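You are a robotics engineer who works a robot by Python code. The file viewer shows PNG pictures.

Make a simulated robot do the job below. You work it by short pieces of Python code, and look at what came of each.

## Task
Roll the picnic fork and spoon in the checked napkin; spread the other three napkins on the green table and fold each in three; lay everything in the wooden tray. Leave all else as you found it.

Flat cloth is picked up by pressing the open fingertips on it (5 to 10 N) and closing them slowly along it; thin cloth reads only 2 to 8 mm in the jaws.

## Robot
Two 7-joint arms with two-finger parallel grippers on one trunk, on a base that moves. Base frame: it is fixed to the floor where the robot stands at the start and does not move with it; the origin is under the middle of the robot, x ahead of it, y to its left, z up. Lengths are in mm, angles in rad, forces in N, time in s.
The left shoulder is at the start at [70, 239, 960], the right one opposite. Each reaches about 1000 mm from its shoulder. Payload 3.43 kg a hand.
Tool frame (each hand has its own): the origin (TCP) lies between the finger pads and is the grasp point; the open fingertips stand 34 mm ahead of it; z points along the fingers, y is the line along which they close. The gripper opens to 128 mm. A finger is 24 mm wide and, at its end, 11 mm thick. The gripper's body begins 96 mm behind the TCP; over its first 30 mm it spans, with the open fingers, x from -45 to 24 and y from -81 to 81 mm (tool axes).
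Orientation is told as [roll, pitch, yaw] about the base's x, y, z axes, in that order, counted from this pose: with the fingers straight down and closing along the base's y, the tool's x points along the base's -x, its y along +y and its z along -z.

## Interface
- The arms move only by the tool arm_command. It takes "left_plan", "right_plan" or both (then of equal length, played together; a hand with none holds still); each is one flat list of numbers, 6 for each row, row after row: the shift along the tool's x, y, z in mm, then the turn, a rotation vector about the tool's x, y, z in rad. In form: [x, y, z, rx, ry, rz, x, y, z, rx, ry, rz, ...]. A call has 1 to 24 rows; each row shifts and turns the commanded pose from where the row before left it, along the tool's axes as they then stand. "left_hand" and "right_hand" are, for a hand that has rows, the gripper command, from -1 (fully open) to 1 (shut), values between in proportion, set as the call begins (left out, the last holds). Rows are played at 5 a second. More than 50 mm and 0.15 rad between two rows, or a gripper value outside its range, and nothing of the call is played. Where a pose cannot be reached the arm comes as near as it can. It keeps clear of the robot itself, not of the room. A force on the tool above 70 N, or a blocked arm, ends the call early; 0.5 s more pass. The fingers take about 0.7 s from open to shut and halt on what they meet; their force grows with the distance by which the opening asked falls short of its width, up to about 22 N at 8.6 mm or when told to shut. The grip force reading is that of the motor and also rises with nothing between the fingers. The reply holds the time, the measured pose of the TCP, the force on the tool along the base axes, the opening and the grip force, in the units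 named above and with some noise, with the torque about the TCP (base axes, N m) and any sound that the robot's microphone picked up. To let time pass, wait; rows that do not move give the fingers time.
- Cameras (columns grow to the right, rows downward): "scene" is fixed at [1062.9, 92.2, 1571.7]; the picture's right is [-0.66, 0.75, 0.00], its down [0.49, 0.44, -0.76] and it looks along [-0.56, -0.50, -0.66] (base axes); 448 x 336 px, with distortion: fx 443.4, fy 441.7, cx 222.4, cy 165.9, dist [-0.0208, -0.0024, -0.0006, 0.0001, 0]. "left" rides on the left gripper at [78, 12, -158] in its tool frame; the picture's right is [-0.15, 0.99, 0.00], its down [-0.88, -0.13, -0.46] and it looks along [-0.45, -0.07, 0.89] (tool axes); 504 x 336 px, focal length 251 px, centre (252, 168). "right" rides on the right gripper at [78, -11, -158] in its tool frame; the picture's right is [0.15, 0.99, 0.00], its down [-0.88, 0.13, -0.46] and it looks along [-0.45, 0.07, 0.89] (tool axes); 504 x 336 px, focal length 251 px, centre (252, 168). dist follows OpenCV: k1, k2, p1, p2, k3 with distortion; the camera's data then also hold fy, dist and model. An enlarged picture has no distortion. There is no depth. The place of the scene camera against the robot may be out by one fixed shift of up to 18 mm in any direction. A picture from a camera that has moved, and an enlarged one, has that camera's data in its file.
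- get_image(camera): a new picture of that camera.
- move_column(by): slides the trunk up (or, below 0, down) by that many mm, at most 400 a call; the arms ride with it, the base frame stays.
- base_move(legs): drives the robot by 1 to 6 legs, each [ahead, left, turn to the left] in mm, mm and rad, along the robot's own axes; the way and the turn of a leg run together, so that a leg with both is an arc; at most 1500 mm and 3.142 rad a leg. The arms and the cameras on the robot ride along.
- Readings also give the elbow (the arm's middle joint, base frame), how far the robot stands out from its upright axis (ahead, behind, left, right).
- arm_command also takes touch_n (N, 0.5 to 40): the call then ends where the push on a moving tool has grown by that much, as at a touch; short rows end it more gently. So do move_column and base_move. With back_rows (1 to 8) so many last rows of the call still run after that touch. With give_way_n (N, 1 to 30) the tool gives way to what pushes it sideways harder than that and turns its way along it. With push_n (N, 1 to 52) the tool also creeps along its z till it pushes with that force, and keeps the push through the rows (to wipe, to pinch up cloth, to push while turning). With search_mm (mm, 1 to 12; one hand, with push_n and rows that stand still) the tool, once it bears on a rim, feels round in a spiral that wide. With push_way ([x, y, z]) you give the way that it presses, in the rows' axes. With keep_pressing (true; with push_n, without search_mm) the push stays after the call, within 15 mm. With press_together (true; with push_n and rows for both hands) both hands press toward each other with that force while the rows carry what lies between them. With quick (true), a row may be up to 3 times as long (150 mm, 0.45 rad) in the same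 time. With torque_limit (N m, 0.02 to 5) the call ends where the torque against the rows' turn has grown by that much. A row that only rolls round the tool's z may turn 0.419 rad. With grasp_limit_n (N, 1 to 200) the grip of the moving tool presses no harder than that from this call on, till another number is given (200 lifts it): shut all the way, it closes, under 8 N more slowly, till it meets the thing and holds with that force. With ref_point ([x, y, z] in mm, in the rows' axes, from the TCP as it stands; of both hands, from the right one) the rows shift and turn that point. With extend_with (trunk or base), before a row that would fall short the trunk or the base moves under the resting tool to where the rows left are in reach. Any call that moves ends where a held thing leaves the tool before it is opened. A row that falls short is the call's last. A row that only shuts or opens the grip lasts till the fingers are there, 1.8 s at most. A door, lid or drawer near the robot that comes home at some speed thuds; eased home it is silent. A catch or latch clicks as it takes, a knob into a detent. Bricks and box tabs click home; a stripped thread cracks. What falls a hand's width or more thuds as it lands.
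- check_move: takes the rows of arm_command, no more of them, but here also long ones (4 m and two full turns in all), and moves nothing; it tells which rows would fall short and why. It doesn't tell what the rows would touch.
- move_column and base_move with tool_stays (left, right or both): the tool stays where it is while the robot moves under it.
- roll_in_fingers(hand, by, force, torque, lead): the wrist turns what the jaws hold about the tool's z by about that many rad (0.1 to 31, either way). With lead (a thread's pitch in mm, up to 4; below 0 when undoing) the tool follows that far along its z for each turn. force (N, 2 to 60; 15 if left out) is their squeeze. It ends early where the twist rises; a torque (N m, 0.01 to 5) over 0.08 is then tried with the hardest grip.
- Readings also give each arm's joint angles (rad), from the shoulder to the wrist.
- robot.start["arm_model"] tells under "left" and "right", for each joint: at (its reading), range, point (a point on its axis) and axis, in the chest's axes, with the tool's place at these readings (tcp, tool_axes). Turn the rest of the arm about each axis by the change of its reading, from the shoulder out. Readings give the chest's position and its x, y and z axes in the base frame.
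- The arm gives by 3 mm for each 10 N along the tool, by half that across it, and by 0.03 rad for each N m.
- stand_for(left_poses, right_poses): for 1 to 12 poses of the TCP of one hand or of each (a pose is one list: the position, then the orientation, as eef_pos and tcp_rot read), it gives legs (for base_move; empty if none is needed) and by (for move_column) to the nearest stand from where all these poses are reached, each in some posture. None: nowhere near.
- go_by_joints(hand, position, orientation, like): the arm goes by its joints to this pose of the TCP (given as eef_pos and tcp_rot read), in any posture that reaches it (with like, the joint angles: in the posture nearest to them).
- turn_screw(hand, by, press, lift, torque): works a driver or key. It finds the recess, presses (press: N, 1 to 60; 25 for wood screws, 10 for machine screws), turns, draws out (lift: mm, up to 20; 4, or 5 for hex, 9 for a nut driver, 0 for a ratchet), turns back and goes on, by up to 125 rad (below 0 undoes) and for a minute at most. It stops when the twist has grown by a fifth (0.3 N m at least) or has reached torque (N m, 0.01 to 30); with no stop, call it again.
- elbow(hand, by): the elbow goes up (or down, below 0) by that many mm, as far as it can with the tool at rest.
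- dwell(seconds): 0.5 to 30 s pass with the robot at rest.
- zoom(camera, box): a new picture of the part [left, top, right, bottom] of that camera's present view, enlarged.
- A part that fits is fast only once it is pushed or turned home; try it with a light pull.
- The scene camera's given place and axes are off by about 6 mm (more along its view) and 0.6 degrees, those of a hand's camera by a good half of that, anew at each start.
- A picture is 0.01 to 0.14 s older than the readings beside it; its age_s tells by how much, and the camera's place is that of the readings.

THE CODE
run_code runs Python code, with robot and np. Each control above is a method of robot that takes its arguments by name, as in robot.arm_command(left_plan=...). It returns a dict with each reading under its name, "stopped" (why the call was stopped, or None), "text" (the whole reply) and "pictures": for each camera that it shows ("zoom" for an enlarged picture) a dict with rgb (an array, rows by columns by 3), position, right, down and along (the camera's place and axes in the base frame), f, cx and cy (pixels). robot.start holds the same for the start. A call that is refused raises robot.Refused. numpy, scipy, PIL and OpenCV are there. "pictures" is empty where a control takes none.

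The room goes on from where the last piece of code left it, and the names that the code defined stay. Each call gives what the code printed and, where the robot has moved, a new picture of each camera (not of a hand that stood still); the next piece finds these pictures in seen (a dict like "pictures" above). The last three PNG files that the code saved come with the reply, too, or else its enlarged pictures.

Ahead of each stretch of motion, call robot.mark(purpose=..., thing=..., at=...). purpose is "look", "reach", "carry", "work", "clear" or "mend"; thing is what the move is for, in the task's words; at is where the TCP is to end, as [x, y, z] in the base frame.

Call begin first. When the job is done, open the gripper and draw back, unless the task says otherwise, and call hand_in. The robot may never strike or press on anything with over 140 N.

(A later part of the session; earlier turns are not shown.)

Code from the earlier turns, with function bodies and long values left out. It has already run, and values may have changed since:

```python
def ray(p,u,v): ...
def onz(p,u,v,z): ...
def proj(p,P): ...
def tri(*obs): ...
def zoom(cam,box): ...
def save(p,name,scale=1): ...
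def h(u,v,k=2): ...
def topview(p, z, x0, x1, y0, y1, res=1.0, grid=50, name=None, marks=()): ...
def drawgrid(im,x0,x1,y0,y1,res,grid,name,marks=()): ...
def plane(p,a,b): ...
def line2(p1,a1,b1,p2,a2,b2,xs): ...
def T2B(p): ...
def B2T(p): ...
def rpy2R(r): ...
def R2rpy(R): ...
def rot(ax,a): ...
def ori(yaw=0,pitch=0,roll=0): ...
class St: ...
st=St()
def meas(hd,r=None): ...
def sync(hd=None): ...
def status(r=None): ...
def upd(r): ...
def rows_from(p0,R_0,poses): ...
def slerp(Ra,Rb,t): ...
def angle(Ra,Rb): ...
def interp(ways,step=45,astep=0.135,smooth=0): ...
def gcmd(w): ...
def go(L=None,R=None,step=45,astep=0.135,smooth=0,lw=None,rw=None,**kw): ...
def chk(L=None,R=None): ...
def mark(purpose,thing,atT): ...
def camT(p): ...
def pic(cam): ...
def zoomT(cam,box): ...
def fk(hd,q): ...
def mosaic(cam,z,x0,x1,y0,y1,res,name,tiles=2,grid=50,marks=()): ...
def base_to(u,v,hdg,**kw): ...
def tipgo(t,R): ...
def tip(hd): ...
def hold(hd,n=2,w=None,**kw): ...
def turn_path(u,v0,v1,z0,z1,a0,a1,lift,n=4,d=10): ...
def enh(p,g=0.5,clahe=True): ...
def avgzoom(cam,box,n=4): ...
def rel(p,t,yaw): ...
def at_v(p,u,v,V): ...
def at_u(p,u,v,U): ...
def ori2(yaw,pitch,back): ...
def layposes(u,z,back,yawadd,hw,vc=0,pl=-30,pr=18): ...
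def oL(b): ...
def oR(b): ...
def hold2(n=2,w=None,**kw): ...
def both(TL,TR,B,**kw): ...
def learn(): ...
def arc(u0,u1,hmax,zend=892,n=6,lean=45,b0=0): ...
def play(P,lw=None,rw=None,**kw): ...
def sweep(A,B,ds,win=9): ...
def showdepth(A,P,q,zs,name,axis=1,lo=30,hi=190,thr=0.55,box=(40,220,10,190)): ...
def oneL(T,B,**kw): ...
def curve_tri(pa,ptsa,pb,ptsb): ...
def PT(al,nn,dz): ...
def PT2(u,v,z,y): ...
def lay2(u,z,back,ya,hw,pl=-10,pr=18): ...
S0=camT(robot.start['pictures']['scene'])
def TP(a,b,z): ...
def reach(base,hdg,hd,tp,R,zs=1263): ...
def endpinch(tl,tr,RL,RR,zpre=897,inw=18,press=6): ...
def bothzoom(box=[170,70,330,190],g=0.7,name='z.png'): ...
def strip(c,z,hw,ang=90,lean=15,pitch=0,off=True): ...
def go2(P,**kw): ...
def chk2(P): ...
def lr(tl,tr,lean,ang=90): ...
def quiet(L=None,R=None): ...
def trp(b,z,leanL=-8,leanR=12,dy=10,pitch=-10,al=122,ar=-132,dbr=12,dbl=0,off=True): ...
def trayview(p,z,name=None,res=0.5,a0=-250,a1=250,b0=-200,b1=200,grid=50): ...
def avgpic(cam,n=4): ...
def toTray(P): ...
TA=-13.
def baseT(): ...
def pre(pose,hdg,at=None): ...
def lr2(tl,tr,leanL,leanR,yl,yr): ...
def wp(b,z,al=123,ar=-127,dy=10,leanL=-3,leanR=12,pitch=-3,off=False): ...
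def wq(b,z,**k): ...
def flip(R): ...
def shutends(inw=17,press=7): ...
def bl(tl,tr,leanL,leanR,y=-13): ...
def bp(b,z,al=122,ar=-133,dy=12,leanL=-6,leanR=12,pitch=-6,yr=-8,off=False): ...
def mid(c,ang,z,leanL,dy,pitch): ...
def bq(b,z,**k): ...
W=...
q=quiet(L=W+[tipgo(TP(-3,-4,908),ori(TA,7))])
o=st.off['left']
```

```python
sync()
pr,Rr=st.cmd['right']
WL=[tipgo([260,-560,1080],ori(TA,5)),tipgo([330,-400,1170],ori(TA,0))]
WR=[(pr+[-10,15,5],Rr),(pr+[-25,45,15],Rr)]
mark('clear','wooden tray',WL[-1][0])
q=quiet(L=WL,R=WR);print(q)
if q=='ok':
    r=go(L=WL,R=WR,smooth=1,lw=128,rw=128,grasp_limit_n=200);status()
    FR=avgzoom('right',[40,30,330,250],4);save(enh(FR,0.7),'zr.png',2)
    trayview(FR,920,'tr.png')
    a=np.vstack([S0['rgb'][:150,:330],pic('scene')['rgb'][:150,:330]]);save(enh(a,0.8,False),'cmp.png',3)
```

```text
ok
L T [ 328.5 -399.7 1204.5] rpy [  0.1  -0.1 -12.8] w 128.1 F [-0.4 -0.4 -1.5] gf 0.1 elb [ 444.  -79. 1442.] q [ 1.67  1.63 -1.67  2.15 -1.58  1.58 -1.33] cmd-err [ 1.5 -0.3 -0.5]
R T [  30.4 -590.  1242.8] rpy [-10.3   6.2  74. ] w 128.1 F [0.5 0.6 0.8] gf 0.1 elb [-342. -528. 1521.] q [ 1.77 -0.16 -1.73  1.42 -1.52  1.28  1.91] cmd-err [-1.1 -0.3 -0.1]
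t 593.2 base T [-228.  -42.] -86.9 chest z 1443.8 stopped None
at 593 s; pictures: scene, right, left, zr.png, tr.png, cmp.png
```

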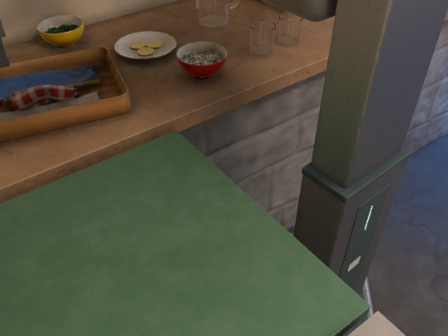

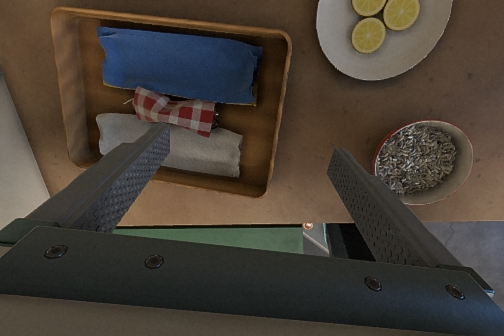

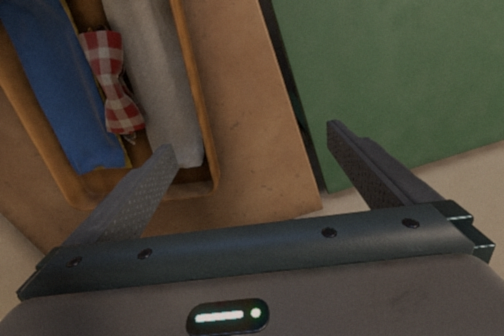

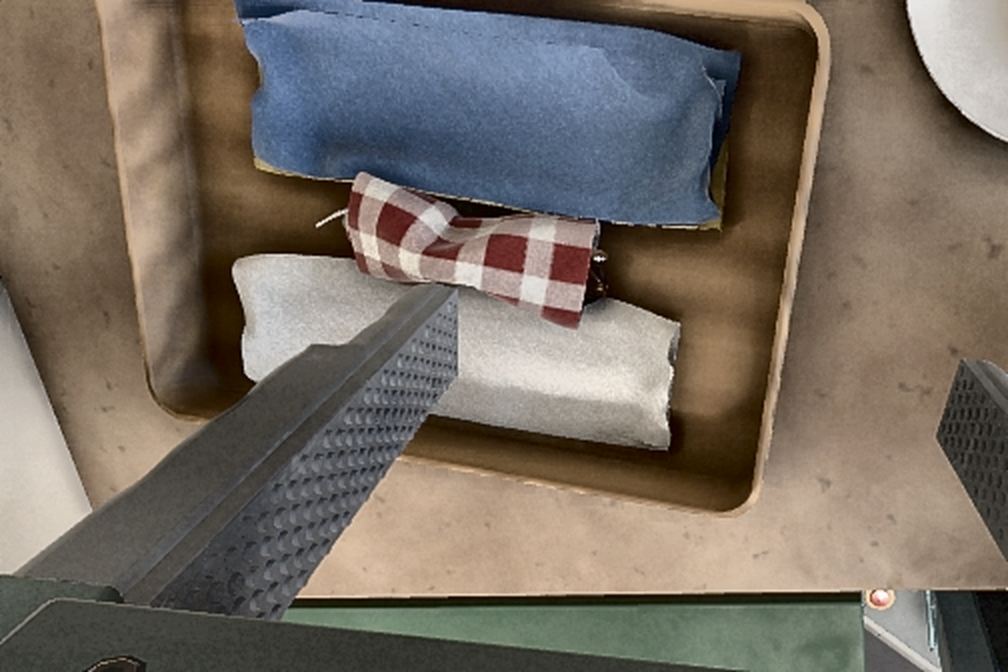

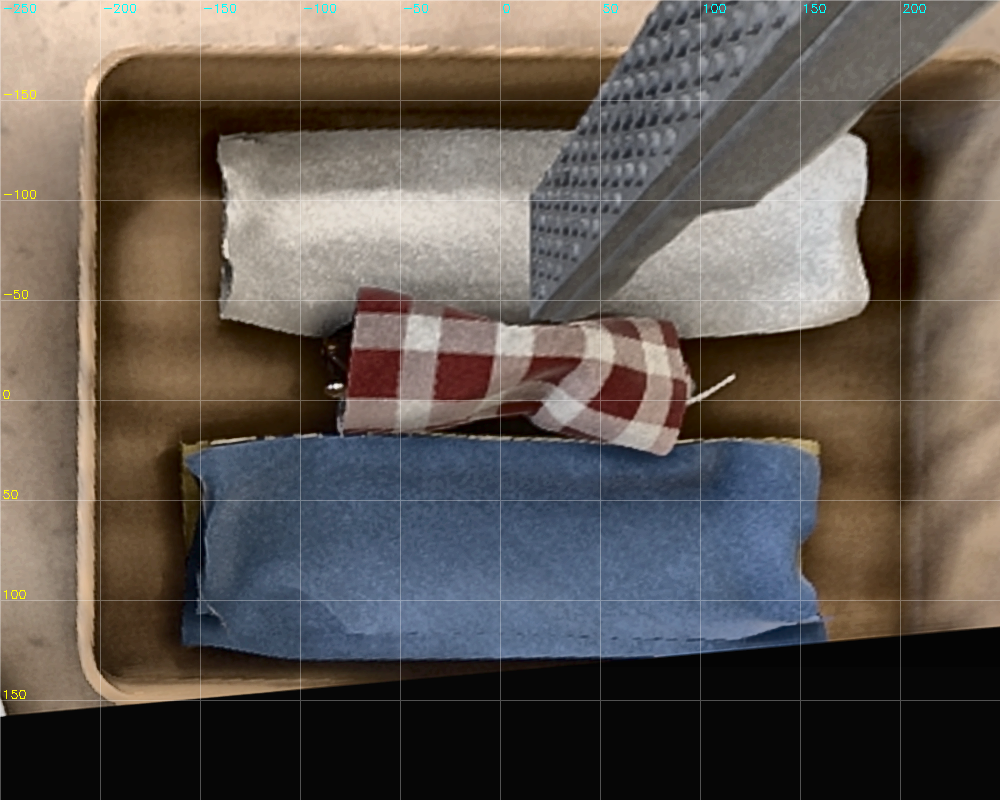

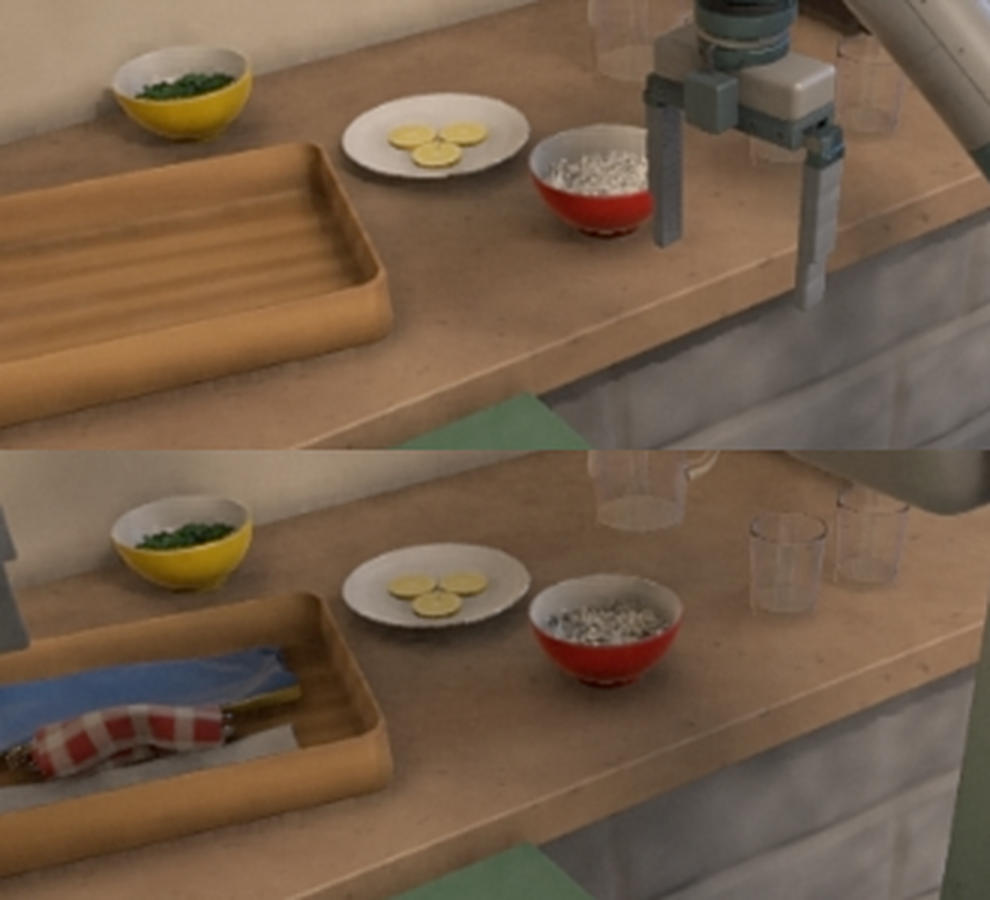

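Request:
hand_in()

```text
Handed in.
```

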